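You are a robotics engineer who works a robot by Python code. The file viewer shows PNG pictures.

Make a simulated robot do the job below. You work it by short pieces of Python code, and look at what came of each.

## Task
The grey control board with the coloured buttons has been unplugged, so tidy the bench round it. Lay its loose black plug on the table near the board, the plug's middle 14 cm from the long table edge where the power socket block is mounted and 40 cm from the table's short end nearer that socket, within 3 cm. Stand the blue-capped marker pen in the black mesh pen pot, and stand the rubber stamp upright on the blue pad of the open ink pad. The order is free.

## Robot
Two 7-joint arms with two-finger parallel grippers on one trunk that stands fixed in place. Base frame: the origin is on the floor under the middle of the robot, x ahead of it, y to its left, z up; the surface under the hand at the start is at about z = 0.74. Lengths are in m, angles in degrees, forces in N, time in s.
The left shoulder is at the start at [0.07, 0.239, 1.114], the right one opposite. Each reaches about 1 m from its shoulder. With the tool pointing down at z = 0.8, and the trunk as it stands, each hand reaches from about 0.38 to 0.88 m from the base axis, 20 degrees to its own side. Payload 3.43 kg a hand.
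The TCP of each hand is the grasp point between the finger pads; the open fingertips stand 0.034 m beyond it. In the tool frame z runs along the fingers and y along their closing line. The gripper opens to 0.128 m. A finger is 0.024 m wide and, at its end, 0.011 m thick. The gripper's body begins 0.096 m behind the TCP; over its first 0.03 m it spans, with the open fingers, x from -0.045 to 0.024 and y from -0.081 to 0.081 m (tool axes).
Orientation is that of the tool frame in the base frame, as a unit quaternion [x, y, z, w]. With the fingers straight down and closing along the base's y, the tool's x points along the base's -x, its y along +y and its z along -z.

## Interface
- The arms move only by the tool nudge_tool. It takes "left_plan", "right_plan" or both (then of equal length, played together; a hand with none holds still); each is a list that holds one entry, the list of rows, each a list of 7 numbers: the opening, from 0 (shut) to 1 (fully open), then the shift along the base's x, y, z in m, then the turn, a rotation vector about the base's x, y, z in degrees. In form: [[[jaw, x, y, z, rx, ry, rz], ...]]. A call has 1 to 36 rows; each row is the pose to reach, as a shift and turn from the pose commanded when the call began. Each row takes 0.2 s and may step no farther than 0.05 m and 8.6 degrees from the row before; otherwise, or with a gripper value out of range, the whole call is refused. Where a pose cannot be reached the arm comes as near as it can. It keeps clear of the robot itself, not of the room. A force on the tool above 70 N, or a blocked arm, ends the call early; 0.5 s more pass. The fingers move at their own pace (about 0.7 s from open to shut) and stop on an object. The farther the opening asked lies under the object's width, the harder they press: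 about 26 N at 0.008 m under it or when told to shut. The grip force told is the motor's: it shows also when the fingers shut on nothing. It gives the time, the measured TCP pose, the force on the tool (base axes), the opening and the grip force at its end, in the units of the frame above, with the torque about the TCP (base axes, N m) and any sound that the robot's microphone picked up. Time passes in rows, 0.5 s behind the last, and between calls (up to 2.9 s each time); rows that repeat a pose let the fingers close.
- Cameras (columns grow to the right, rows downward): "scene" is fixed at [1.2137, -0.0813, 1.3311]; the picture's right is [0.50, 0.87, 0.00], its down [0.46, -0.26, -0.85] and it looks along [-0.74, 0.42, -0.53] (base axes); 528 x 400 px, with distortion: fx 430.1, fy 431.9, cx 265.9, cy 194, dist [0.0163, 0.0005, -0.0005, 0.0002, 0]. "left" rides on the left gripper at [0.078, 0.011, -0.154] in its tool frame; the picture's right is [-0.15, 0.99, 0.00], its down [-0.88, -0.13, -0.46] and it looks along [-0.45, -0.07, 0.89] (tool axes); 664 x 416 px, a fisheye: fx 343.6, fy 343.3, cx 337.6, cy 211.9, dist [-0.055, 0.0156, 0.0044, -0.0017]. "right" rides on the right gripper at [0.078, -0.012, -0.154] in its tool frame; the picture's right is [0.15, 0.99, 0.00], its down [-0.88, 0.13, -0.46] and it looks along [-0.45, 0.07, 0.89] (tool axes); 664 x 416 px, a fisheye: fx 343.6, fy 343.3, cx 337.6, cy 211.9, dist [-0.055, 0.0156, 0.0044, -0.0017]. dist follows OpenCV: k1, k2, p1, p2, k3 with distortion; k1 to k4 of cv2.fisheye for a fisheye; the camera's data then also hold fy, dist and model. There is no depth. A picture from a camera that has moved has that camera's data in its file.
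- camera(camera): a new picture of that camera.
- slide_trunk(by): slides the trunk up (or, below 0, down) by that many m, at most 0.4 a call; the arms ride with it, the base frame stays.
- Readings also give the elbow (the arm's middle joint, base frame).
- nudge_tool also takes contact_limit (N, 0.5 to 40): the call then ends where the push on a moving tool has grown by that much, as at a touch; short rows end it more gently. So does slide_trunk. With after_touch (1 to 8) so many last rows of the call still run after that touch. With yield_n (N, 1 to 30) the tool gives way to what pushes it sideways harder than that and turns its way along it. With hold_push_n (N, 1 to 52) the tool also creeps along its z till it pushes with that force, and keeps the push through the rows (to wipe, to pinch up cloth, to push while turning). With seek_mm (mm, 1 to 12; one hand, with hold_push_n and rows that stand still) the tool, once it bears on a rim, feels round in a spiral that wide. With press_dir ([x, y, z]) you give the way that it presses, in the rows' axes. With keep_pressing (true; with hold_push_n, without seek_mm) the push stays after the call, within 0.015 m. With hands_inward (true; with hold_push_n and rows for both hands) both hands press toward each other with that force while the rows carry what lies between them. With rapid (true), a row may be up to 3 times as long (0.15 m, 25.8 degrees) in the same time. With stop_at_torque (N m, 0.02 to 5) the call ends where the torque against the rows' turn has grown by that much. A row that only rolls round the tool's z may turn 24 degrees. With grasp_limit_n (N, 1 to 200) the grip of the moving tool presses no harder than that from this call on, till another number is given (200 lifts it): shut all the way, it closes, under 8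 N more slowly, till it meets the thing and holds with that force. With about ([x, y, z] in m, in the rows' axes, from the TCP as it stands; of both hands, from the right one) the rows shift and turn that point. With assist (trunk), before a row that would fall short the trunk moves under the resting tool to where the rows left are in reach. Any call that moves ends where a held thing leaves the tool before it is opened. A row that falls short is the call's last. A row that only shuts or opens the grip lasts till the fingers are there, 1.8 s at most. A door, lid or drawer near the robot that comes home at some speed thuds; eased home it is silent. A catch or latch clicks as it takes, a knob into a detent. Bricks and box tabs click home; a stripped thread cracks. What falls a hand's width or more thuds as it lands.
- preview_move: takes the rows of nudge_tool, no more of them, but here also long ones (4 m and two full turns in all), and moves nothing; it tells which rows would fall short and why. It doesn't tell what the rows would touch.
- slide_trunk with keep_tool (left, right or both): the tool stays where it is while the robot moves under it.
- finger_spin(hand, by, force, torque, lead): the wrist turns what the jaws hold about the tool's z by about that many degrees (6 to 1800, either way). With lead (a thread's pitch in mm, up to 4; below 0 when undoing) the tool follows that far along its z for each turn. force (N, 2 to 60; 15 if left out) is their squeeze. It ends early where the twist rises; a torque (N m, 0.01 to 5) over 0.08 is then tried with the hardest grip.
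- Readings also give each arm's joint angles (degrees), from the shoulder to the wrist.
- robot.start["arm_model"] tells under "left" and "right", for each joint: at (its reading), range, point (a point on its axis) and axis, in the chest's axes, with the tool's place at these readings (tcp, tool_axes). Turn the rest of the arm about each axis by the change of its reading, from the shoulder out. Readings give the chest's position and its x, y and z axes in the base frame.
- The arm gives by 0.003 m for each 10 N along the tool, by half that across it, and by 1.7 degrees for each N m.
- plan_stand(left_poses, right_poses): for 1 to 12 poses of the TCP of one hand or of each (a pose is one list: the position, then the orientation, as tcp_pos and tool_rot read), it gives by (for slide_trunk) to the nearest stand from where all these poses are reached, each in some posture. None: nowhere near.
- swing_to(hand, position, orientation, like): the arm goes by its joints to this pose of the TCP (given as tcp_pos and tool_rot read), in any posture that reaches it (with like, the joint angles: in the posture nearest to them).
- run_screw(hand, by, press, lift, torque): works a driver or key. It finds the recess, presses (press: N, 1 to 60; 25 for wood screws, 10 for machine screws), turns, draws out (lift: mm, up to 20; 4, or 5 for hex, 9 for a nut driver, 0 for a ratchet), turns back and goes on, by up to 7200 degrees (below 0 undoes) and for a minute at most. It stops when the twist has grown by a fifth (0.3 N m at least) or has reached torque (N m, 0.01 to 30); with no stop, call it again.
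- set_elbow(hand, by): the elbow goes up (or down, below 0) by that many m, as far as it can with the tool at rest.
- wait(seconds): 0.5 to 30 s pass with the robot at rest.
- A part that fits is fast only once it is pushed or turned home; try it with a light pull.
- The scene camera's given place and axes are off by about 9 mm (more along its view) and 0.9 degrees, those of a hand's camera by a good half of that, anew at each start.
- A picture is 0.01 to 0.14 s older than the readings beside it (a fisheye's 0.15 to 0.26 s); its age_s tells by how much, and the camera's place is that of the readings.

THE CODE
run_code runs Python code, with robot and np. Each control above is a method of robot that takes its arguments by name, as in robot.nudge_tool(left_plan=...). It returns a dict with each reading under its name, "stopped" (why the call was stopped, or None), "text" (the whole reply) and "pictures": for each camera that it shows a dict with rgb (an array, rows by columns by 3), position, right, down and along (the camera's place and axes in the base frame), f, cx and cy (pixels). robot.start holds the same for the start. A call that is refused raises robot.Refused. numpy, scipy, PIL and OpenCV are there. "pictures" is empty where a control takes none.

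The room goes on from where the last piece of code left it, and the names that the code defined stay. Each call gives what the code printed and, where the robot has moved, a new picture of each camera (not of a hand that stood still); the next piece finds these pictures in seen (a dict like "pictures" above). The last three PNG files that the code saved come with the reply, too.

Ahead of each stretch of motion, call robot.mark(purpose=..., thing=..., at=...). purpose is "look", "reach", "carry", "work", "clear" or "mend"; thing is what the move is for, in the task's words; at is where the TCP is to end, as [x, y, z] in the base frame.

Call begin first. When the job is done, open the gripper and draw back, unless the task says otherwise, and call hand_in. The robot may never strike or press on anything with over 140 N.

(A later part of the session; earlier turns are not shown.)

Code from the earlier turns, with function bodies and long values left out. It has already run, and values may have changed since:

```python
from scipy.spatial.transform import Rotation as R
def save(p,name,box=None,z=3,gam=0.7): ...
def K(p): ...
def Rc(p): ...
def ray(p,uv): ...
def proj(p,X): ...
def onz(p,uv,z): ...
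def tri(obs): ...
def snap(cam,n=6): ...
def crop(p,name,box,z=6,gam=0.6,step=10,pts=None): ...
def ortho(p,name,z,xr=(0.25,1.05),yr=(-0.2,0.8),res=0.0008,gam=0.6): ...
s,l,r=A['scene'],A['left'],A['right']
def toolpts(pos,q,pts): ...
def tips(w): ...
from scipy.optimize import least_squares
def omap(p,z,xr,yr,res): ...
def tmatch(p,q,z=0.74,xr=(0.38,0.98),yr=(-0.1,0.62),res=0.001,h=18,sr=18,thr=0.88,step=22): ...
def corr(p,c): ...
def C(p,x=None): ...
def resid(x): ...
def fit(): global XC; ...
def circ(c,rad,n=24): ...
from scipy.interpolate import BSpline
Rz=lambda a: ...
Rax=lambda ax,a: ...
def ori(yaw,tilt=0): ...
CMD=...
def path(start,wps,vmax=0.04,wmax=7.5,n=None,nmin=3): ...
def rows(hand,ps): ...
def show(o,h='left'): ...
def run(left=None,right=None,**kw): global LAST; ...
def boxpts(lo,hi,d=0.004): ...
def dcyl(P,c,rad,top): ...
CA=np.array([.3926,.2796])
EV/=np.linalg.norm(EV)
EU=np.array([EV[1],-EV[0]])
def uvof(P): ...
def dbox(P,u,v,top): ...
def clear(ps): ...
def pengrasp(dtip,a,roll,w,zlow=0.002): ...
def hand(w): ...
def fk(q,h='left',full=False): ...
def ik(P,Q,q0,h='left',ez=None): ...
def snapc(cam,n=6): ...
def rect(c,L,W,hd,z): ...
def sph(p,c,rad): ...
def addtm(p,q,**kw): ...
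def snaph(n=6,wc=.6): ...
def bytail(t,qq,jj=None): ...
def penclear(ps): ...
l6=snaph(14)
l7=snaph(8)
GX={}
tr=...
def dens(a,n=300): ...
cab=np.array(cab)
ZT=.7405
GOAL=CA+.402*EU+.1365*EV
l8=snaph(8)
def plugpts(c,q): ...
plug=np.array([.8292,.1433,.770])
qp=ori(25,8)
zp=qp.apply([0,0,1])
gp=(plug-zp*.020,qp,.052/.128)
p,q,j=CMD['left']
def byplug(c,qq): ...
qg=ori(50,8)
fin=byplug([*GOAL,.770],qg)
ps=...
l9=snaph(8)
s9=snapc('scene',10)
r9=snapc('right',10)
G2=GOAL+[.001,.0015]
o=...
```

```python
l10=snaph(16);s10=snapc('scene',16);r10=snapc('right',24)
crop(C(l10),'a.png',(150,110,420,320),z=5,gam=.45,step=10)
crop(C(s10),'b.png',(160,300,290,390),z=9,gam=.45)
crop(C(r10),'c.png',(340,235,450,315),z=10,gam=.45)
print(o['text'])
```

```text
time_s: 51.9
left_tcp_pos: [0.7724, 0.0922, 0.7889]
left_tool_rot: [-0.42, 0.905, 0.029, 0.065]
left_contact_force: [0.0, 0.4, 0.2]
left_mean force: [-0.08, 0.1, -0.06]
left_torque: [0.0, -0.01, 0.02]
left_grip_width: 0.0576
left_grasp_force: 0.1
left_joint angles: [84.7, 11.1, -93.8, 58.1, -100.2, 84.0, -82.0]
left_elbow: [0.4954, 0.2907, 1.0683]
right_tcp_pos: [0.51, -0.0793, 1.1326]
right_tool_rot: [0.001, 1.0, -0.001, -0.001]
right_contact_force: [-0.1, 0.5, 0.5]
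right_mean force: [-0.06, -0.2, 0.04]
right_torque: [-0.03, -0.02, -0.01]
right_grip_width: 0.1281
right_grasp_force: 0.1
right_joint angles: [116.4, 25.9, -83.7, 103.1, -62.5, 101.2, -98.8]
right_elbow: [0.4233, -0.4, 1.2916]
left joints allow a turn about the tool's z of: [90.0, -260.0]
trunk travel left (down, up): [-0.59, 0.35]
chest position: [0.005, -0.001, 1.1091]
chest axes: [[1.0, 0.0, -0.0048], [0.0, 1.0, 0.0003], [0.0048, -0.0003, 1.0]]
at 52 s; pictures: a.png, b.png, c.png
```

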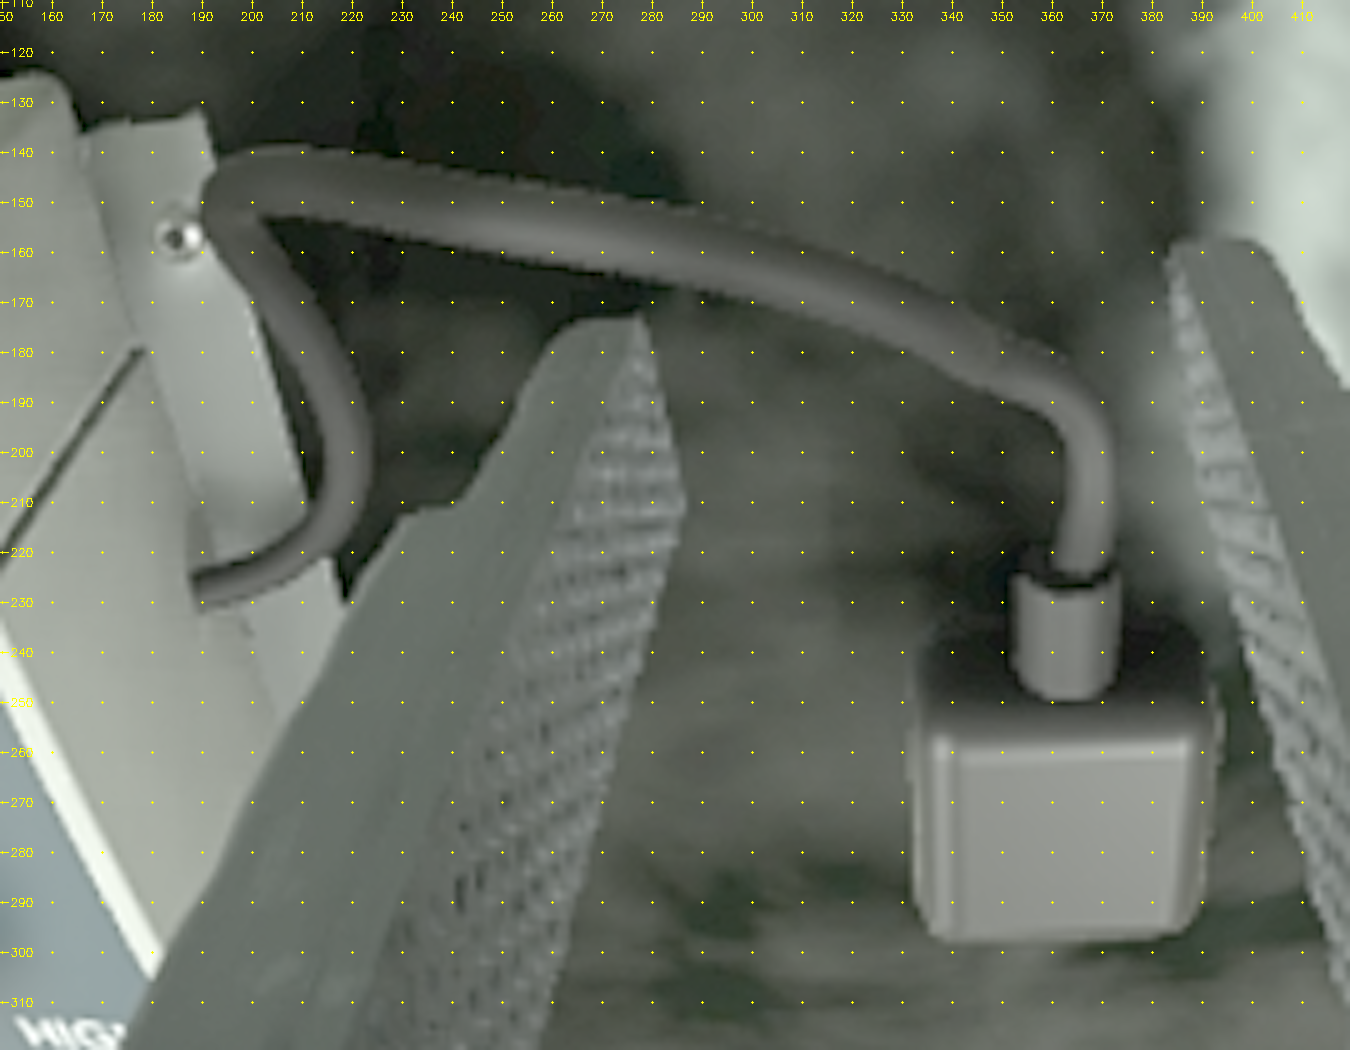

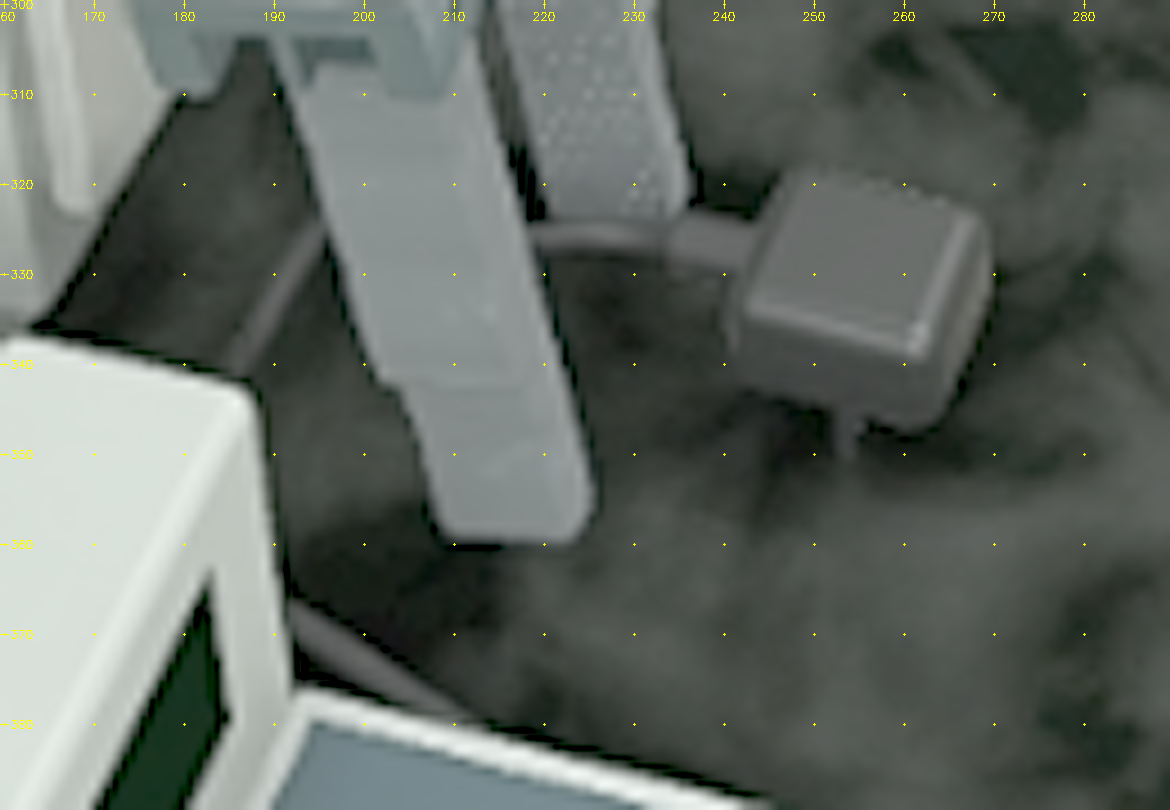

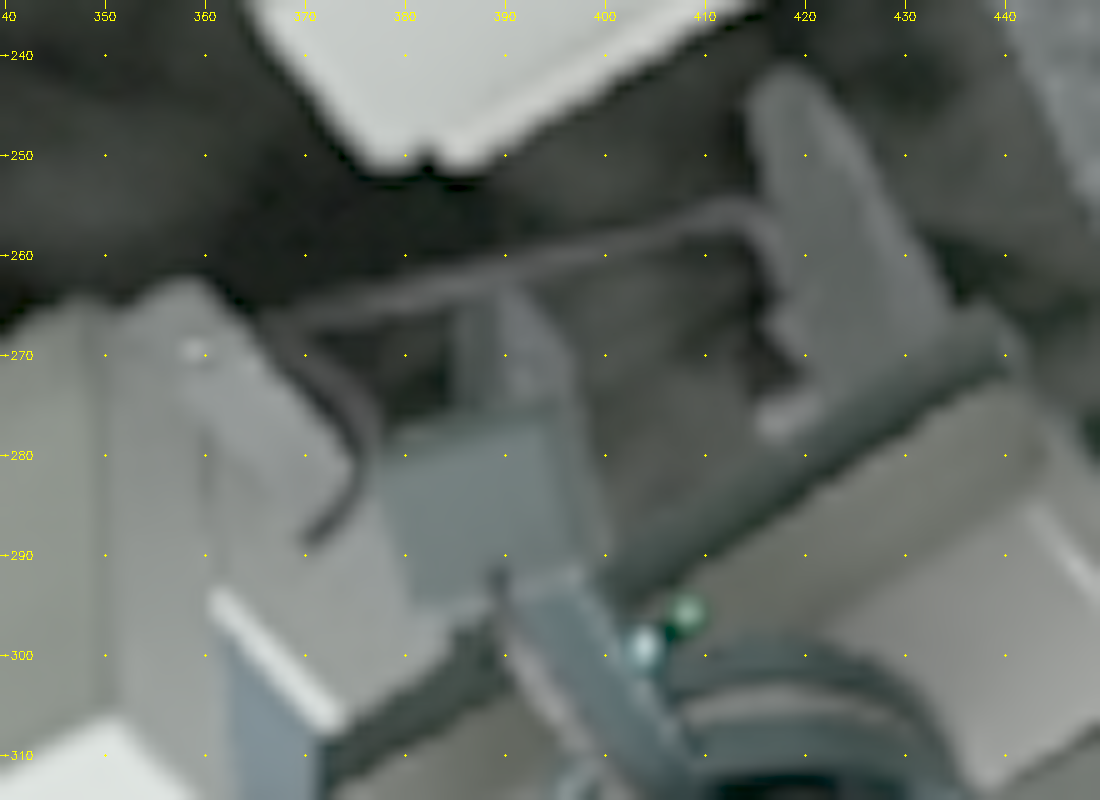

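```python
def uvz(P): P=np.atleast_2d(P);return np.c_[uvof(P),P[:,2]-ZT]
def xyz(U): U=np.atleast_2d(U);return np.c_[CA+U[:,:1]*EU+U[:,1:2]*EV,U[:,2]+ZT]
def fitcable(init,full,part,ends,n=14,lam=3.):
    a=np.array(init);t=np.r_[0,np.cumsum(np.linalg.norm(np.diff(a,axis=0),axis=1))];u=np.linspace(0,t[-1],n)
    c0=np.array([np.interp(u,t,a[:,i]) for i in range(3)]).T
    B=BSpline.design_matrix(np.linspace(0,1,240),np.r_[[0]*3,np.linspace(0,1,n-2),[1]*3],3).toarray()
    fu=[(p,dens(x,600),dens(x,40)) for p,x in full];pa=[(p,dens(x,3*len(x))) for p,x in part]
    def dist(a,b): return np.linalg.norm(a[:,None]-b[None],axis=2).min(1)
    def f(c):
        c=c.reshape(-1,3);X=B@c;o_=[(c[0]-ends[0])*700,(c[-1]-ends[1])*700,np.diff(c,2,axis=0).ravel()*50*lam]
        for p,d1,d2 in fu:
            U=proj(p,X);o_+=[dist(U[::6],d1),dist(d2,U)]
        for p,d2 in pa: o_.append(dist(d2,proj(p,X)))
        return np.concatenate(o_)
    so=least_squares(f,c0.ravel(),diff_step=None,x_scale=.002,max_nfev=40);X=B@so.x.reshape(-1,3)
    t=np.r_[0,np.cumsum(np.linalg.norm(np.diff(X,axis=0),axis=1))];u=np.linspace(0,t[-1],23)
    print('rms',np.sqrt(np.mean(so.fun**2)).round(2),'len',t[-1].round(4))
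    return np.array([np.interp(u,t,X[:,i]) for i in range(3)]).T
t8=[(207,150),(217,144),(224,135),(225.5,122),(220,108),(210,93),(199,81),(194.5,70),(198,60),(210,55),(230,52),(252,49.5),(275,53),(293,61),(305,72),(320,79),(329,90),(331,106)]
t9=[(193,220),(207,217),(217,208),(220,194),(214,178),(200,163),(180,150),(166,137),(162,124),(170,110),(183,94),(200,82),(220,76.5),(242,75.5),(265,80),(285,87),(305,91),(319,101),(324.5,116),(325,135)]
t10=[(189,228),(203,225),(214,216),(219,204),(217,190),(209,173),(199,158),(195,149),(203,145),(220,147),(250,153),(280,158),(310,165),(335,177),(355,187),(365,195),(368,208),(366,222)]
anc=GX['anchor']
cA=fitcable(cab,[(C(r),tr[0][1]),(C(l6),tr[1][1]),(C(l7),tr[2][1]),(C(l8),t8)],[(C(s),[(189,342),(200,329),(207,323.5),(214,322),(222,325),(229,331),(238,332),(245,334)]),(C(s),[(191,362.5),(200,371),(210,379)])],[anc,GX['relief']])
HC={'relief':[(l10,(363,224)),(s10,(234,326))],'c-':[(l10,(332,256)),(s10,(241.5,333.5))],'c+':[(l10,(393,256)),(s10,(248,318.5))],'f+':[(l10,(388,298)),(s10,(268,323))],'f-':[(l10,(335,298)),(s10,(262.5,338.5))]}
HX={k:tri([(C(p),uv) for p,uv in ob])[0] for k,ob in HC.items()}
for k in HX: print(k,HX[k].round(4),uvz(HX[k]).round(4))
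def init(p,t_): 
    d=dens(t_,23);return np.array([onz(p,d[i],cA[i,2])[0] for i in range(23)])
cC=fitcable(init(C(l10),t10),[(C(l10),t10)],[(C(s10),[(186,340),(191,331),(195,325)]),(C(s10),[(219,325.5),(228,325),(234,326)]),(C(s10),[(192,367.5),(200,373),(208,378.5)]),(C(r10),[(370,288.5),(375,283),(376.5,277),(372,271),(367.5,267.5),(380,264.5),(395,260),(412,255.5)])],[anc,HX['relief']])
cB=fitcable(init(C(l9),t9),[(C(l9),t9)],[(C(s9),[(164,335),(168,330),(174,328.5),(182,329.5),(190,326.5),(198,325.5)]),(C(r9),[(370,288.5),(375,283),(376,278),(370,273),(360,272),(354,270),(356,264),(363,257),(372,251)])],[anc,plugpts([*GOAL,.779],qg)[-1]])
for i in range(23): print(i,(uvz(cA[i])*1e3).round(0),(uvz(cB[i])*1e3).round(0),(uvz(cC[i])*1e3).round(0))
for c in(cA,cB,cC):
    d=np.diff(c,axis=0);d/=np.linalg.norm(d,axis=1,keepdims=True);print(np.degrees(np.arccos((d[1:]*d[:-1]).sum(1))).round(0))
```

```text
rms 0.9 len 0.2245
relief [0.7758 0.1151 0.7753] [[0.388  0.153  0.0348]]
c- [0.8002 0.1155 0.7815] [[0.4051 0.1704 0.041 ]]
c+ [0.7779 0.1397 0.7817] [[0.3721 0.1719 0.0412]]
f+ [0.8032 0.1626 0.7838] [[0.374  0.2059 0.0433]]
f- [0.8253 0.1393 0.7828] [[0.4061 0.205  0.0423]]
rms 0.58 len 0.2159
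rms 0.65 len 0.2243
0 [[500. 164.  14.]] [[499. 164.  14.]] [[500. 165.  15.]]
1 [[490. 164.  10.]] [[489. 162.  13.]] [[491. 163.  13.]]
2 [[481. 161.   7.]] [[480. 157.  12.]] [[482. 159.  11.]]
3 [[475. 153.   7.]] [[476. 149.  12.]] [[476. 152.  10.]]
4 [[471. 144.  10.]] [[475. 139.  13.]] [[473. 142.  11.]]
5 [[469. 134.  14.]] [[476. 129.  15.]] [[472. 133.  15.]]
6 [[468. 126.  19.]] [[479. 120.  20.]] [[471. 124.  19.]]
7 [[466. 117.  24.]] [[482. 112.  25.]] [[471. 116.  24.]]
8 [[463. 109.  30.]] [[485. 104.  30.]] [[470. 108.  30.]]
9 [[458. 103.  36.]] [[486.  95.  36.]] [[467. 101.  36.]]
10 [[449. 101.  41.]] [[484.  87.  42.]] [[461.  97.  42.]]
11 [[440. 103.  45.]] [[479.  80.  47.]] [[453.  96.  47.]]
12 [[431. 107.  48.]] [[471.  74.  50.]] [[444.  97.  51.]]
13 [[422. 111.  50.]] [[463.  69.  54.]] [[434.  98.  54.]]
14 [[413. 116.  51.]] [[454.  65.  56.]] [[425. 100.  56.]]
15 [[405. 123.  50.]] [[444.  63.  56.]] [[416. 103.  55.]]
16 [[400. 130.  45.]] [[435.  65.  52.]] [[409. 109.  51.]]
17 [[398. 138.  39.]] [[428.  69.  46.]] [[404. 115.  45.]]
18 [[396. 146.  33.]] [[421.  74.  40.]] [[399. 122.  39.]]
19 [[393. 153.  27.]] [[414.  79.  35.]] [[394. 128.  34.]]
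20 [[390. 162.  23.]] [[406.  84.  32.]] [[388. 135.  31.]]
21 [[391. 172.  25.]] [[402.  93.  33.]] [[385. 144.  30.]]
22 [[394. 180.  31.]] [[403. 103.  37.]] [[386. 153.  33.]]
[20. 35. 20. 12.  7.  4.  7. 20. 29. 24. 10.  6.  8. 16. 24. 18.  6.  7.
 14. 40. 29.]
[16. 32. 26. 15. 13.  8.  3.  8. 17. 22. 15.  6.  8. 23. 30. 20.  4.  7.
 13. 38. 29.]
[16. 29. 24. 16.  8.  5.  4. 11. 28. 24. 12.  6. 11. 20. 23. 16.  2.  6.
  9. 28. 33.]
at 52 s; pictures: none, as the robot has not moved
```

```python
import time
print(robot.camera(camera='scene').keys())
# rod in table axes (u,v,z); rest shape = start shape; unit bending stiffness
UA,UB,UC=uvz(cA),uvz(cB),uvz(cC)
N=11;E0=np.diff(UA[::2],axis=0);ds=np.linalg.norm(E0,axis=1).mean()
ang=np.degrees(np.arctan2(EU[1],EU[0]))
def pq(yaw,tilt,roll=0): return Rz(yaw-ang)*R.from_euler('y',-tilt,degrees=True)*R.from_euler('x',roll,degrees=True) # x: away from cable, z: away from pins
QA=pq(25,8);PA=uvz(plug)[0]
def rod(w,E=None):
    Ms=R.from_rotvec(w.reshape(-1,3)).as_matrix();M=np.eye(3);X=[UA[0]]
    for i in range(N):
        M=M@Ms[i];X.append(X[-1]+M@E0[i])
    M=M@Ms[N];return np.array(X),X[-1]+M@(PA-UA[-1]),R.from_matrix(M)*QA
kw_=np.ones(N+1)/ds;kw_[[0,-1]]*=2
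def solve(P,Q,w0=None,free=None):
    def f(w):
        X,p_,q_=rod(w);e=(q_*Q.inv()).as_rotvec()
        if free is not None: e=e*free
        return np.r_[(w.reshape(-1,3)*np.sqrt(kw_)[:,None]).ravel(),(p_-P)*3000,e*100]
    so=least_squares(f,np.zeros(3*N+3) if w0 is None else w0);return so.x,so.fun[-6:-3]*3000,so.fun[-3:]*100,so.cost
PC=uvz(np.mean([HX[k] for k in('c-','c+','f+','f-')],0))[0];PC[2]=.0295
for nm,P,Q,U in(('B',np.array([.402,.1365,.0385]),pq(50,8),UB),('C',PC,pq(43,3),UC)):
    w,Fo,Mo,E=solve(P,Q);print(nm,'force on plug/EI',Fo.round(0),'moment',Mo.round(2),'E',round(E,2));print(((rod(w)[0]-U[::2])*1e3).round(0).T)
for P in[(.402,.1365),(.39,.15),(.402,.157),(.415,.15),(.38,.14),(.389,.188)]:
    w,Fo,Mo,E=solve(np.array([*P,.0295]),QA,free=np.array([0,0,0]));q_=rod(w)[2]
    print(P,Fo.round(0),round(E,2),(Rz(ang)*q_).as_euler('ZYX',degrees=True).round(0))
```

```text
dict_keys(['stopped', 'text', 'taken', 'pictures'])
B force on plug/EI [-93. 145. -36.] moment [1.9 3.  3.6] E 5.7
[[ 0.  1.  4.  6.  8.  6.  5.  5.  4.  3.  3.  1.]
 [ 0.  1.  0.  1.  1.  1.  3.  5.  4.  3.  2.  1.]
 [ 0. -5. -3. -2. -4. -5. -3. -3. -1.  0. -0.  3.]]
C force on plug/EI [-32.  24. -12.] moment [ 1.03  0.49 -2.25] E 0.48
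[[-0. -0.  0.  2.  4.  2.  0. -0. -1.  0.  1.  2.]
 [-0.  1. -0. -1. -1. -1.  0.  1.  2.  2.  2.  2.]
 [-1. -4. -1.  0.  1.  1.  1.  0.  1. -2. -3.  0.]]
(0.402, 0.1365) [-126.  107.    1.] 5.36 [53. -6.  5.]
(0.39, 0.15) [-76.  85.   0.] 2.85 [53. -7.  3.]
(0.402, 0.157) [-85. 103.   1.] 3.17 [42. -8.  3.]
(0.415, 0.15) [-119.  137.    4.] 5.33 [37. -8.  5.]
(0.38, 0.14) [-68.  72.  -0.] 2.91 [63. -7.  3.]
(0.389, 0.188) [-9. 34. -0.] 0.36 [40. -8.  1.]
at 52 s; pictures: none, as the robot has not moved
```

```python
PV=np.array([[a*.0165,b*.0165,z] for a in(-1,1) for b in(-1,1) for z in(-.0095,.0095)]+[[0,.0095,-.0285],[0,-.0095,-.0285]])
def rest(P2,Q,w0=None):
    V=Q.apply(PV);h=-V[:,2].min()+.0015
    w,Fo,Mo,E=solve(np.array([*P2,h]),Q,w0);return w,Fo,Mo,E,h,V[V[:,2]<V[:,2].min()+.0012]
def report(P2,yaw,tilt,roll=0,w0=None):
    Q=pq(yaw,tilt,roll);w,Fo,Mo,E,h,V=rest(P2,Q,w0);Y=Rz(yaw-ang).inv();Fl,Ml=Y.apply(Fo),Y.apply(Mo)
    Mb=Ml+np.cross([0,0,h],Fl);Vl=Y.apply(V);t=''
    for mg in(60,120,240):
        Nn=mg-Fl[2];cx,cy=Mb[1]/Nn,-Mb[0]/Nn
        t+=' | mu %.2f cop %4.0f %4.0f mz %.1f'%(np.hypot(*Fl[:2])/Nn,cx*1e3,cy*1e3,Mb[2]-(cx*Fl[1]-cy*Fl[0]))
    X=rod(w)[0]
    print(P2,yaw,tilt,roll,'E %.1f'%E,Fl.round(0),'sup x',(Vl[:,0].min()*1e3).round(),(Vl[:,0].max()*1e3).round(),t,'umax %.3f zmin %.3f'%(X[2:,0].max(),X[1:,2].min()));return w
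t0=time.time()
for tilt in(0,-25,-49,-90):
    w=None
    for yaw in(20,40,60,80): w=report((.395,.14),yaw,tilt,0,w)
for roll in(90,-90):
    for yaw in(20,50,80): report((.395,.14),yaw,0,roll)
for tilt in(20,8,3,-10): report((.389,.188),43,tilt)
print(time.time()-t0)
```

```text
(0.395, 0.14) 20 0 0 E 11.8 [ 375.  -42. -100.] sup x -0.0 0.0  | mu 2.36 cop   62  -50 mz 6.0 | mu 1.71 cop   45  -36 mz 10.4 | mu 1.11 cop   29  -23 mz 14.5 umax 0.474 zmin 0.008
(0.395, 0.14) 40 0 0 E 6.0 [205.   1. -62.] sup x -0.0 0.0  | mu 1.69 cop   35  -34 mz 4.0 | mu 1.13 cop   23  -23 mz 6.3 | mu 0.68 cop   14  -14 mz 8.2 umax 0.483 zmin 0.008
(0.395, 0.14) 60 0 0 E 4.4 [101. 102. -22.] sup x -0.0 0.0  | mu 1.76 cop   25   25 mz -2.3 | mu 1.01 cop   15   14 mz -2.3 | mu 0.55 cop    8    8 mz -2.3 umax 0.494 zmin 0.008
(0.395, 0.14) 80 0 0 E 7.6 [ 80. 226.  23.] sup x -0.0 0.0  | mu 6.46 cop  116  245 mz -22.6 | mu 2.47 cop   44   94 mz -18.6 | mu 1.10 cop   20   42 mz -17.3 umax 0.503 zmin 0.008
(0.395, 0.14) 20 -25 0 E 11.3 [ 314.  -41. -182.] sup x -12.0 -12.0  | mu 1.31 cop   42  -56 mz 1.6 | mu 1.05 cop   34  -45 mz 4.7 | mu 0.75 cop   24  -32 mz 8.4 umax 0.474 zmin 0.008
(0.395, 0.14) 40 -25 0 E 6.7 [ 175.   -6. -135.] sup x -12.0 -12.0  | mu 0.90 cop   12  -46 mz 0.9 | mu 0.69 cop    9  -35 mz 2.8 | mu 0.47 cop    6  -24 mz 4.7 umax 0.483 zmin 0.008
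(0.395, 0.14) 60 -25 0 E 5.4 [ 90.  78. -89.] sup x -12.0 -12.0  | mu 0.80 cop  -11   -9 mz -1.5 | mu 0.57 cop   -8   -7 mz -1.5 | mu 0.36 cop   -5   -4 mz -1.5 umax 0.492 zmin 0.009
(0.395, 0.14) 80 -25 0 E 7.7 [ 74. 178. -46.] sup x -12.0 -12.0  | mu 1.81 cop   -7   67 mz -6.0 | mu 1.16 cop   -4   43 mz -8.2 | mu 0.67 cop   -3   25 mz -9.8 umax 0.499 zmin 0.009
(0.395, 0.14) 20 -49 0 E 9.1 [ 191.  -15. -182.] sup x -22.0 4.0  | mu 0.79 cop   25  -52 mz 0.0 | mu 0.63 cop   20  -42 mz 1.9 | mu 0.45 cop   14  -30 mz 4.1 umax 0.477 zmin 0.009
(0.395, 0.14) 40 -49 0 E 6.7 [ 100.    8. -152.] sup x -22.0 4.0  | mu 0.47 cop   -5  -42 mz -0.7 | mu 0.37 cop   -4  -33 mz 0.2 | mu 0.26 cop   -3  -23 mz 1.2 umax 0.483 zmin 0.009
(0.395, 0.14) 60 -49 0 E 6.7 [  44.   67. -124.] sup x -22.0 4.0  | mu 0.44 cop  -28  -14 mz -2.2 | mu 0.33 cop  -21  -11 mz -2.5 | mu 0.22 cop  -14   -7 mz -2.8 umax 0.489 zmin 0.009
(0.395, 0.14) 80 -49 0 E 9.2 [  33.  141. -104.] sup x -22.0 4.0  | mu 0.89 cop  -37   28 mz -4.5 | mu 0.65 cop  -27   21 mz -6.1 | mu 0.42 cop  -17   13 mz -7.7 umax 0.493 zmin 0.009
(0.395, 0.14) 20 -90 0 E 9.1 [   7.   38. -119.] sup x -10.0 10.0  | mu 0.22 cop  -24  -28 mz 0.3 | mu 0.16 cop  -18  -21 mz 0.1 | mu 0.11 cop  -12  -14 mz -0.1 umax 0.482 zmin 0.009
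(0.395, 0.14) 40 -90 0 E 10.0 [ -37.   27. -136.] sup x -9.0 10.0  | mu 0.23 cop  -42  -25 mz -2.8 | mu 0.18 cop  -32  -19 mz -3.3 | mu 0.12 cop  -22  -13 mz -3.8 umax 0.482 zmin 0.010
(0.395, 0.14) 60 -90 0 E 12.5 [ -82.   41. -159.] sup x -10.0 10.0  | mu 0.42 cop  -56  -15 mz -5.7 | mu 0.33 cop  -44  -12 mz -6.4 | mu 0.23 cop  -31   -8 mz -7.2 umax 0.480 zmin 0.010
(0.395, 0.14) 80 -90 0 E 16.4 [-121.   77. -188.] sup x -9.0 10.0  | mu 0.58 cop  -65   -0 mz -8.3 | mu 0.47 cop  -52   -0 mz -9.3 | mu 0.34 cop  -38   -0 mz -10.4 umax 0.478 zmin 0.010
(0.395, 0.14) 20 0 90 E 22.3 [222. -27. 221.] sup x -17.0 16.0  | mu -1.38 cop   -6 -107 mz -12.8 | mu -2.20 cop   -9 -171 mz -26.9 | mu 12.08 cop   50  937 mz 220.6 umax 0.474 zmin -0.002
(0.395, 0.14) 50 0 90 E 20.4 [ 46. 100. 248.] sup x -17.0 17.0  | mu -0.59 cop  -54 -114 mz -4.8 | mu -0.87 cop  -79 -168 mz -4.7 | mu -14.52 cop -1331 -2812 mz -0.8 umax 0.490 zmin -0.003
(0.395, 0.14) 80 0 90 E 27.7 [ 47. 269. 318.] sup x -16.0 16.0  | mu -1.06 cop  -97  -89 mz -0.5 | mu -1.38 cop -126 -116 mz 6.1 | mu -3.49 cop -319 -295 mz 49.7 umax 0.505 zmin -0.006
(0.395, 0.14) 20 0 -90 E 36.6 [ 557. -309. -353.] sup x -16.0 17.0  | mu 1.54 cop   50  -81 mz -5.4 | mu 1.35 cop   44  -71 mz -1.6 | mu 1.07 cop   35  -57 mz 3.7 umax 0.470 zmin 0.009
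(0.395, 0.14) 50 0 -90 E 24.2 [ 301. -221. -295.] sup x -17.0 17.0  | mu 1.05 cop    4  -81 mz -3.0 | mu 0.90 cop    4  -70 mz 0.4 | mu 0.70 cop    3  -54 mz 4.9 umax 0.475 zmin 0.009
(0.395, 0.14) 80 0 -90 E 17.1 [ 160.  -47. -247.] sup x -16.0 16.0  | mu 0.54 cop  -34  -56 mz -5.4 | mu 0.45 cop  -28  -47 mz -3.7 | mu 0.34 cop  -21  -35 mz -1.6 umax 0.489 zmin 0.009
(0.389, 0.188) 43 20 0 E 0.8 [10. 50. 37.] sup x 10.0 10.0  | mu 2.20 cop  148  126 mz -10.3 | mu 0.62 cop   41   35 mz -5.9 | mu 0.25 cop   17   14 mz -4.8 umax 0.474 zmin 0.007
(0.389, 0.188) 43 8 0 E 0.4 [21. 36.  2.] sup x 4.0 4.0  | mu 0.72 cop   13   20 mz -2.6 | mu 0.36 cop    6   10 mz -2.6 | mu 0.18 cop    3    5 mz -2.6 umax 0.474 zmin 0.007
(0.389, 0.188) 43 3 0 E 0.5 [ 24.  30. -14.] sup x 1.0 1.0  | mu 0.52 cop   -6    3 mz -1.7 | mu 0.29 cop   -3    2 mz -1.9 | mu 0.15 cop   -2    1 mz -1.9 umax 0.474 zmin 0.008
(0.389, 0.188) 43 -10 0 E 1.1 [ 23.  14. -53.] sup x -5.0 -5.0  | mu 0.24 cop  -31  -21 mz -1.1 | mu 0.16 cop  -20  -13 mz -1.1 | mu 0.09 cop  -12   -8 mz -1.1 umax 0.474 zmin 0.008
1.0532336235046387
at 52 s; pictures: none, as the robot has not moved
```

```python
from scipy.optimize import linprog
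def needmg(Fo,Mo,V,mu):
    cols=[]
    for v_ in V:
        for a in np.linspace(0,2*np.pi,12,endpoint=False):
            f=np.array([mu*np.cos(a),mu*np.sin(a),1]);cols.append(np.r_[f,np.cross(v_-[0,0,.0015],f)*100])
    Aq=np.c_[np.array(cols).T,[0,0,-1,0,0,0]]
    so=linprog(np.r_[np.zeros(len(cols)),1],A_eq=Aq,b_eq=-np.r_[Fo,Mo*100],bounds=[(0,None)]*len(cols)+[(None,None)])
    return so.fun if so.status==0 else 9999
g0=np.array([.402,.1365])
offs=[(0,0),(0,.015),(-.011,.011),(-.015,0),(.011,.011),(.015,0),(0,-.015),(-.011,-.011),(.011,-.011)]
for tilt,yaws in((-49,range(20,81,10)),(-90,range(-40,41,10))):
    print('tilt',tilt,'yaws',list(yaws))
    for of in offs:
        w=None;ln=[]
        for yaw in yaws:
            w,Fo,Mo,E,h,V=rest(g0+of,pq(yaw,tilt),w);ln.append('%4.0f/%4.0f'%(needmg(Fo,Mo,V,.35),needmg(Fo,Mo,V,.7)))
        print('%16s'%str(of),*ln)
print('pins only, free rotation: F/mu')
for of in offs[:4]+[(-.013,.0515)]:
    w,Fo,Mo,E=solve(np.array([*(g0+of),.0295]),QA,free=np.zeros(3));print(of,(np.hypot(*Fo[:2])/np.array([.35,.7])).round(0))
```

```text
tilt -49 yaws [20, 30, 40, 50, 60, 70, 80]
          (0, 0) 1305/1295  829/ 583  300/ 251  249/ 131  545/ 171 1059/ 448 1667/ 860
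      (0, 0.015)  916/ 637  354/ 334  217/ 217  452/ 192  999/ 414 1621/ 776 2310/1239
 (-0.011, 0.011) 1774/1268 1204/ 863  549/ 549  398/ 398  561/ 326 1073/ 483 1711/ 780
     (-0.015, 0) 2397/2397 1876/1353 1220/ 893  595/ 595  423/ 423  647/ 355 1170/ 523
  (0.011, 0.011)  518/ 203  285/ 102  322/  83  747/ 276 1339/ 674 1963/1104 2611/1535
      (0.015, 0)  771/ 435  452/ 148  352/ 124  591/ 202 1071/ 567 1663/ 970 2285/1381
     (0, -0.015) 2642/2642 1636/1636  892/ 728  339/ 253  297/ 139  570/ 184 1041/ 429
(-0.011, -0.011) 3168/3168 2010/1879 1418/1033  768/ 582  412/ 412  490/ 241  881/ 371
 (0.011, -0.011) 1485/1485  897/ 782  476/ 173  326/ 101  553/ 183 1024/ 509 1589/ 919
tilt -90 yaws [-40, -30, -20, -10, 0, 10, 20, 30, 40]
          (0, 0) 2035/ 982 1682/ 800 1351/ 638 1025/ 482  716/ 343  446/ 281  411/ 411  550/ 550  694/ 694
      (0, 0.015) 1632/ 772 1289/ 608  965/ 457  659/ 380  473/ 357  519/ 519  688/ 688  859/ 859 1029/1029
 (-0.011, 0.011) 1890/ 874 1499/ 697 1100/ 526  750/ 394  472/ 319  324/ 321  524/ 441  825/ 640 1077/ 885
     (-0.015, 0) 2261/1088 1827/ 856 1436/ 670 1021/ 530  672/ 415  382/ 347  391/ 391  648/ 513  944/ 707
  (0.011, 0.011) 1646/ 839 1354/ 698 1069/ 564  808/ 506  595/ 595  689/ 689  785/ 785  880/ 880 1041/ 970
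      (0.015, 0) 1916/1009 1633/ 889 1355/ 763 1102/ 660  869/ 576  661/ 623  672/ 672  722/ 722  768/ 768
     (0, -0.015) 2456/1218 2085/1012 1756/ 830 1409/ 657 1071/ 492  747/ 340  462/ 212  246/ 246  374/ 374
(-0.011, -0.011) 2511/1219 2072/ 997 1700/ 800 1306/ 584  927/ 418  564/ 285  298/ 247  299/ 281  608/ 461
 (0.011, -0.011) 2265/1145 1960/1022 1639/ 868 1364/ 739 1080/ 628  839/ 505  608/ 438  491/ 491  548/ 548
pins only, free rotation: F/mu
(0, 0) [472. 236.]
(0, 0.015) [410. 205.]
(-0.011, 0.011) [343. 171.]
(-0.015, 0) [349. 175.]
(-0.013, 0.0515) [100.  50.]
at 52 s; pictures: none, as the robot has not moved
```

```python
kw0=kw_.copy()
yaws=list(range(25,86,5))
for nm,k0,k1 in(('clamped',1,1),('soft',.15,.3),('free',1e-4,1)):
    kw_=kw0.copy();kw_[0]*=k0;kw_[1]*=k1;print(nm,yaws)
    for P,Q,U in((np.array([.402,.1365,.0385]),pq(50,8),UB),(PC,pq(43,3),UC)):
        w,Fo,Mo,E=solve(P,Q);print('  fit rms',np.sqrt((((rod(w)[0]-U[::2])*1e3)**2).sum(1).mean()).round(1),Fo.round(0),Mo.round(1))
    for of in[(0,0),(.007,.007),(0,.01),(.01,0)]:
        w=None;ln=[]
        for yaw in yaws:
            w,Fo,Mo,E,h,V=rest(g0+of,pq(yaw,-49),w);ln.append('%4.0f'%(needmg(Fo,Mo,V,.5)))
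        print('%16s'%str(of),*ln)
kw_=kw0.copy()
BODY=np.r_[boxpts((-.045,-.081,-.126),(.024,.081,-.096)),boxpts((-.024,-.06,-.096),(.024,.06,-.083)),boxpts((-.048,-.065,-.24),(.04,.065,-.126),.008),boxpts((.04,-.01,-.19),(.1,.032,-.148),.004)]
pC=xyz(PC)[0];print(pC)
GD=.024
def byplug(c,qq,jj=None): return (np.array(c)-qq.apply([0,0,GD]),qq,CMD['left'][2] if jj is None else jj)
for tl in(28,30,32): print(tl,clear([byplug(pC,ori(43,tl),.45)]))
for tl in(-8,-11,-14):
    e=byplug([*(GOAL+[.006,0]),.763],ori(43,tl),.4);print(tl,clear([e]),robot.preview_move(left_plan=rows('left',[byplug(pC,ori(43,30),.45),e]))['text'],ik(e[0],e[1],np.array(o['left_joint angles']))[0].round(0))
```

```text
clamped [25, 30, 35, 40, 45, 50, 55, 60, 65, 70, 75, 80, 85]
  fit rms 5.8 [-93. 145. -36.] [1.9 3.  3.6]
  fit rms 2.6 [-32.  24. -12.] [ 1.   0.5 -2.3]
          (0, 0)  885  682  452  251  197  154  212  311  478  684  906 1182 1448
  (0.007, 0.007)  344  205  148  126  159  270  443  665  892 1158 1430 1687 1950
       (0, 0.01)  636  407  282  224  155  207  330  514  733  968 1239 1509 1785
       (0.01, 0)  404  289  196  170  177  236  372  567  794 1048 1311 1561 1818
soft [25, 30, 35, 40, 45, 50, 55, 60, 65, 70, 75, 80, 85]
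  fit rms 7.5 [  0. 132. -42.] [2.3 3.  8. ]
  fit rms 3.4 [-2.  8. -8.] [ 0.7  0.5 -0.5]
          (0, 0) 1524 1129  948  761  570  368  274  218  174  260  388  556  750
  (0.007, 0.007)  844  694  520  341  191  147  101  174  303  473  666  876 1090
       (0, 0.01) 1036  872  682  488  301  252  194  192  291  434  612  809 1023
       (0.01, 0) 1097  770  608  440  267  144   99  116  198  346  520  730  941
free [25, 30, 35, 40, 45, 50, 55, 60, 65, 70, 75, 80, 85]
  fit rms 9.6 [ 51. 118. -39.] [ 1.8  2.5 10.1]
  fit rms 5.1 [10. -2. -3.] [0.  0.1 0.1]
          (0, 0) 2096 1700 1331 1066  906  745  583  425  266  120   53  158  312
  (0.007, 0.007) 1401 1096  857  710  565  421  280  144   38  132  286  426  555
       (0, 0.01) 1539 1194  978  817  658  501  347  200   60   72  229  375  509
       (0.01, 0) 1648 1331 1035  811  671  529  389  251  116   37  166  316  456
[0.80166858 0.13928532 0.77      ]
28 {'table': 0.015, 'pot': 0.1318, 'socket': 0.0249, 'board': 0.0327, 'panel': 0.0598, 'stamp_on_pad': 0.3533}
30 {'table': 0.0148, 'pot': 0.1329, 'socket': 0.019, 'board': 0.0326, 'panel': 0.0591, 'stamp_on_pad': 0.3562}
32 {'table': 0.0147, 'pot': 0.1341, 'socket': 0.0129, 'board': 0.0326, 'panel': 0.0585, 'stamp_on_pad': 0.359}
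-8 {'table': 0.0109, 'pot': 0.1335, 'socket': 0.0835, 'board': 0.0232, 'panel': 0.0514, 'stamp_on_pad': 0.3447} every row is in reach [  82.    5.  -86.   33.  -90.   88. -110.]
-11 {'table': 0.0104, 'pot': 0.1319, 'socket': 0.0831, 'board': 0.0241, 'panel': 0.0513, 'stamp_on_pad': 0.3409} every row is in reach [  82.    2.  -84.   25.  -88.   89. -115.]
-14 {'table': 0.0099, 'pot': 0.1305, 'socket': 0.0827, 'board': 0.0252, 'panel': 0.0496, 'stamp_on_pad': 0.3369} every row is in reach [  82.   -3.  -82.   10.  -88.   91. -124.]
at 52 s; pictures: scene
```

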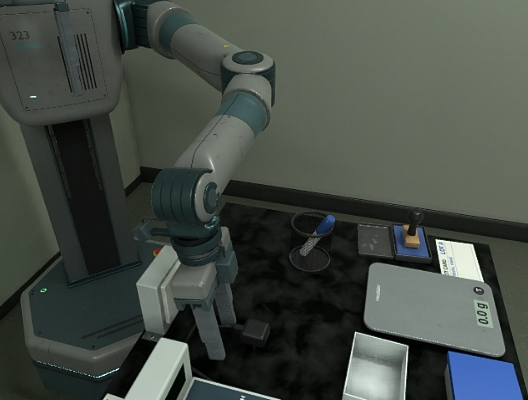

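```python
pC=pC+[.0008,.0005,0]
g2=byplug(pC,ori(43,30),.056/.128)
ps=path(CMD['left'],[byplug(xyz([.389,.150,.030])[0],ori(45,14),.062/.128),g2],vmax=.018,wmax=5)
print(len(ps),clear(ps))
robot.mark(purpose='mend',thing='loose black plug',at=g2[0].tolist())
o=run(ps+[(g2[0],g2[1],w/.128) for w in(.048,.041,.02)],grasp_limit_n=15)
```

```text
7 {'table': 0.0133, 'pot': 0.1328, 'socket': 0.019, 'board': 0.0231, 'panel': 0.055, 'stamp_on_pad': 0.3557}
t | 55.3 | stopped | None | tcp_pos=[0.7928, 0.1316, 0.7928] | tool_rot=[-0.354, 0.899, 0.096, 0.241] | contact_force=[0.0, 1.0, -0.3] | torque=[0.05, -0.02, -0.03] | grip_width=0.0355 | grasp_force=15.3 | joint angles=[87.4, 13.0, -103.7, 69.4, -117.3, 82.1, -74.8] | elbow=[0.4951, 0.3048, 1.0848]
  err mm [-0.9 -0.   2. ] deg [0.12 0.03 0.02]
at 55 s; pictures: scene, left
```

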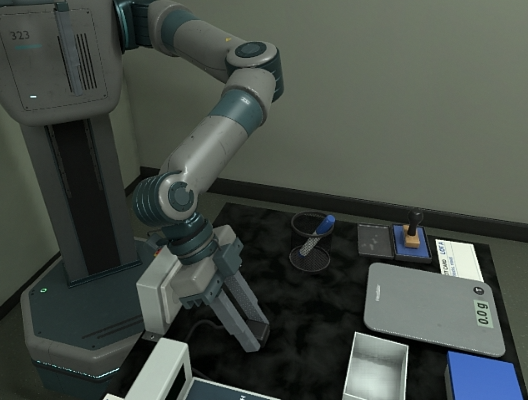

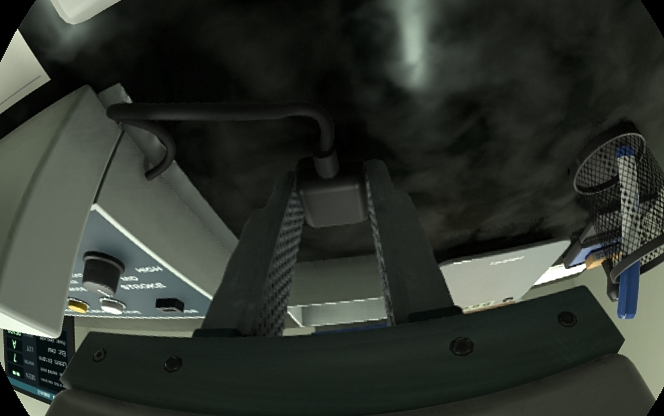

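```python
G3=xyz([.408,.138,0])[0][:2];qg=ori(43,-11);fin=byplug([*G3,.7645],qg)
ps=path(CMD['left'],[byplug(pC+[-.002,-.003,.02],ori(43,24)),byplug([*G3,.79],ori(43,-7)),byplug([*G3,.773],qg)],vmax=.018,wmax=6)
t=robot.preview_move(left_plan=rows('left',ps+[byplug([*G3,.76],qg)]))['text'];print(len(ps),clear(ps),t)
if 'every row' in t and min(clear(ps).values())>.012:
    robot.mark(purpose='mend',thing='loose black plug',at=fin[0].tolist())
    o=run(ps)
    o=run([byplug([*G3,z],qg) for z in np.arange(.771,.7585,-.0015)],contact_limit=2.0)
    l11=snaph(8);s11=snapc('scene',10);r11=snapc('right',10)
    pp=plugpts(CMD['left'][0]+qg.apply([0,0,GD]),ori(43,-38))
    crop(C(l11),'a.png',(100,40,420,290),z=3,gam=.45,step=20,pts=pp)
    crop(C(s11),'b.png',(150,260,280,390),z=7,gam=.45,pts=pp)
    crop(C(r11),'c.png',(330,220,450,320),z=7,gam=.45,pts=pp)
```

```text
9 {'table': 0.0202, 'pot': 0.135, 'socket': 0.0298, 'board': 0.0316, 'panel': 0.0615, 'stamp_on_pad': 0.3451} every row is in reach
t | 57.9 | stopped | None | tcp_pos=[0.7841, 0.0934, 0.7978] | tool_rot=[-0.365, 0.926, -0.035, -0.088] | contact_force=[-0.1, 1.1, -0.4] | torque=[0.06, 0.01, -0.02] | grip_width=0.0355 | grasp_force=15.1 | joint angles=[83.3, 5.2, -86.4, 31.7, -85.8, 89.4, -110.9] | elbow=[0.5013, 0.2441, 1.0611]
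  err mm [ 1.2 -0.1  1.2] deg [ 0.06 -0.12  0.03]
t | 59.9 | stopped | stopped in row 8 (left hand): the force on the tool changed by as much as was asked; the commanded pose now lies on the row's line, as far along as the tool got | tcp_pos=[0.7818, 0.0931, 0.7888] | tool_rot=[-0.365, 0.926, -0.036, -0.089] | contact_force=[0.5, -0.6, -0.8] | torque=[0.05, 0.01, 0.04] | grip_width=0.0355 | grasp_force=14.6 | joint angles=[82.6, 5.5, -86.5, 32.4, -86.0, 88.8, -110.5] | elbow=[0.4987, 0.2472, 1.0554]
  err mm [-1.1 -0.4  6.2] deg [-0.08 -0.05  0.03]
at 60 s; pictures: scene, left, a.png, b.png, c.png
```

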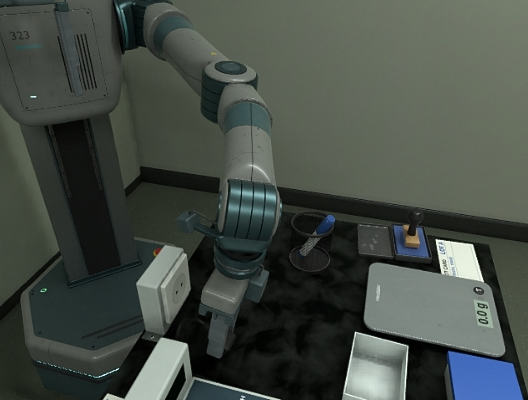

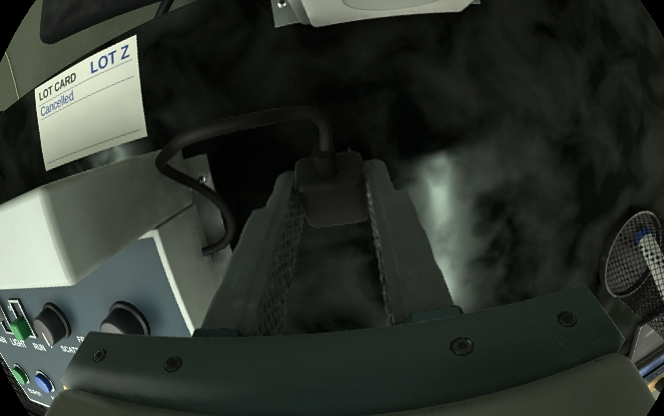

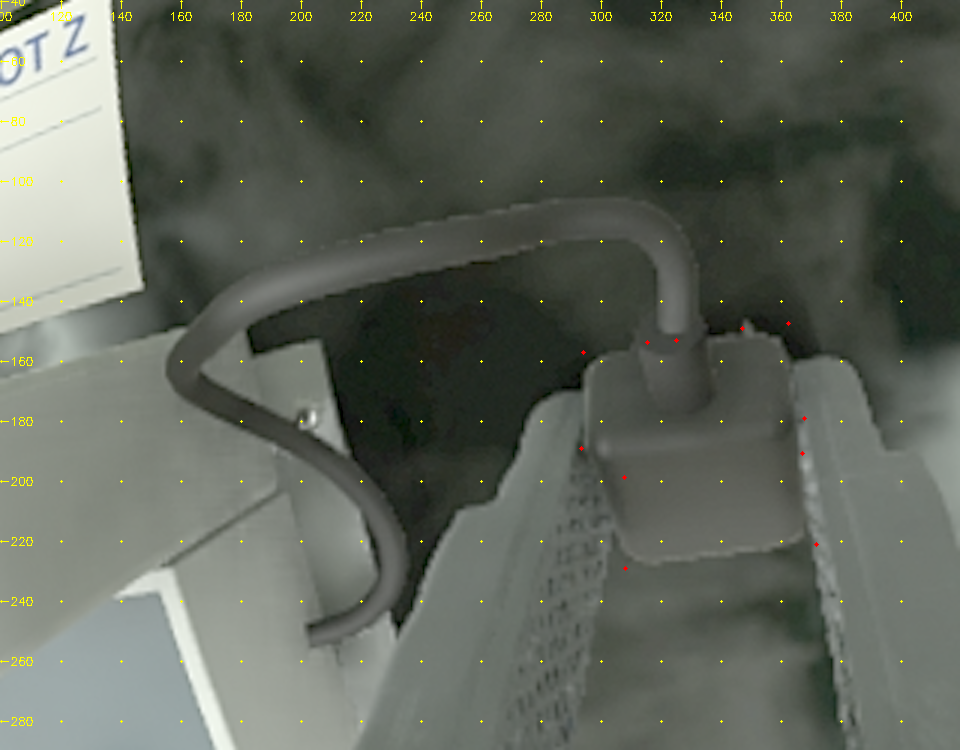

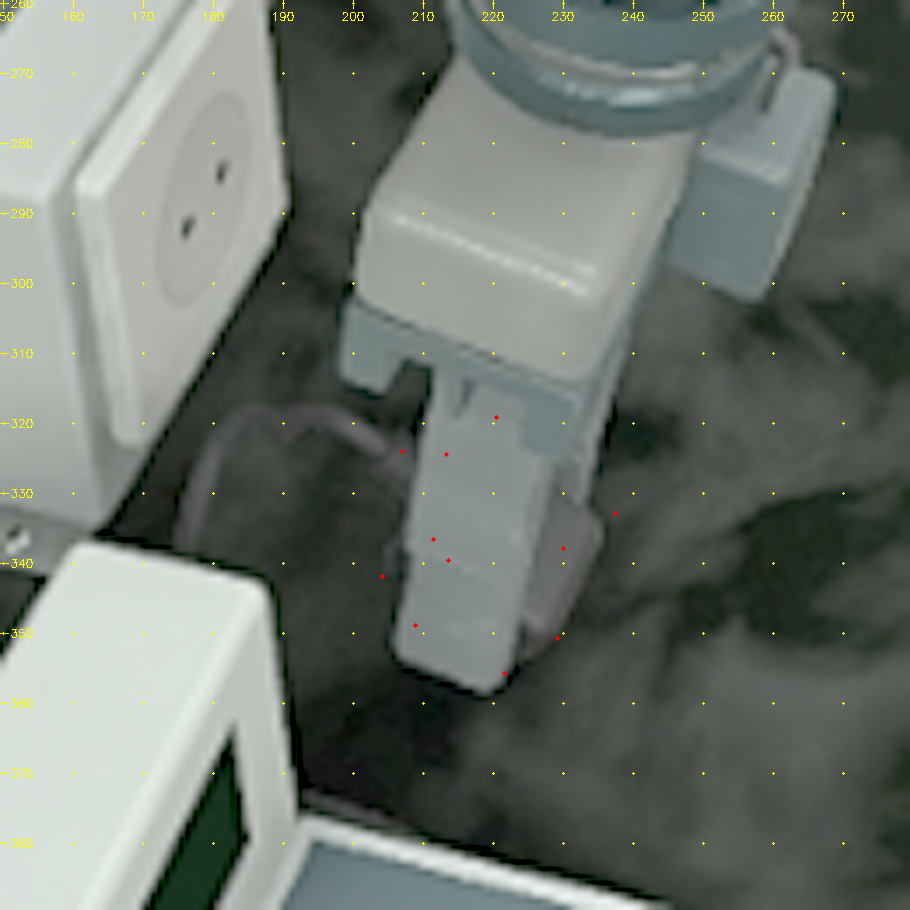

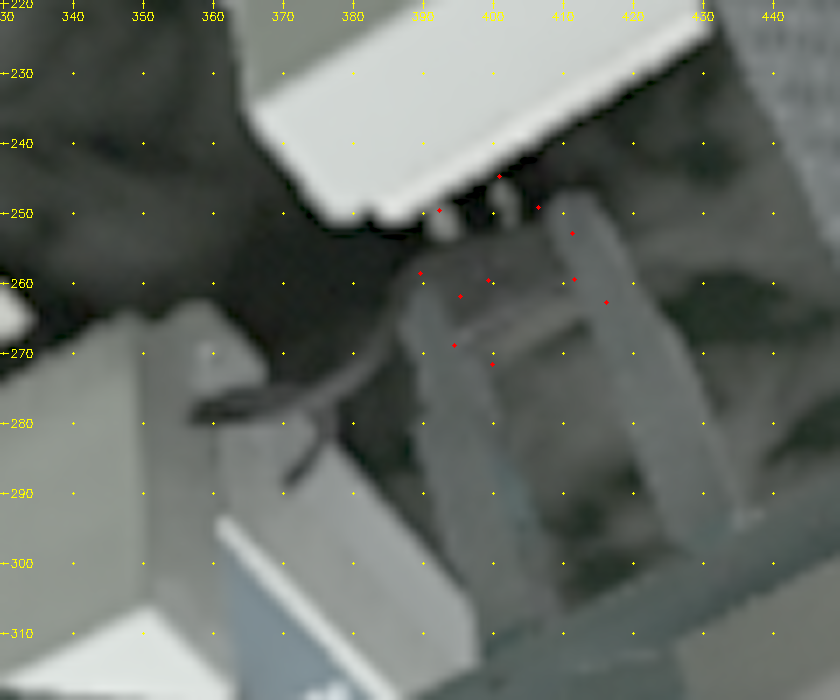

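```python
p,q,_=CMD['left']
robot.mark(purpose='clear',thing='loose black plug',at=(p+[-.02,0,.14]).tolist())
o=run([(p,q,w/.128) for w in(.036,.039,.042,.046,.052)])
l12=snaph(8);s12=snapc('scene',10);r12=snapc('right',10)
crop(C(l12),'a.png',(100,40,420,320),z=3,gam=.45,step=20,pts=pp)
crop(C(s12),'b.png',(150,260,280,390),z=7,gam=.45,pts=pp)
crop(C(r12),'c.png',(330,220,450,320),z=7,gam=.45,pts=pp)
```

```text
t | 61.7 | stopped | None | tcp_pos=[0.7815, 0.0931, 0.789] | tool_rot=[-0.365, 0.926, -0.036, -0.089] | contact_force=[-0.2, -0.8, 0.8] | torque=[0.01, -0.04, 0.02] | grip_width=0.0522 | grasp_force=0.0 | joint angles=[82.6, 5.6, -86.5, 32.6, -86.0, 88.8, -110.5] | elbow=[0.4965, 0.2487, 1.055]
  err mm [-0.3  0.   0.2] deg [0. 0. 0.]
at 62 s; pictures: scene, left, a.png, b.png, c.png
```

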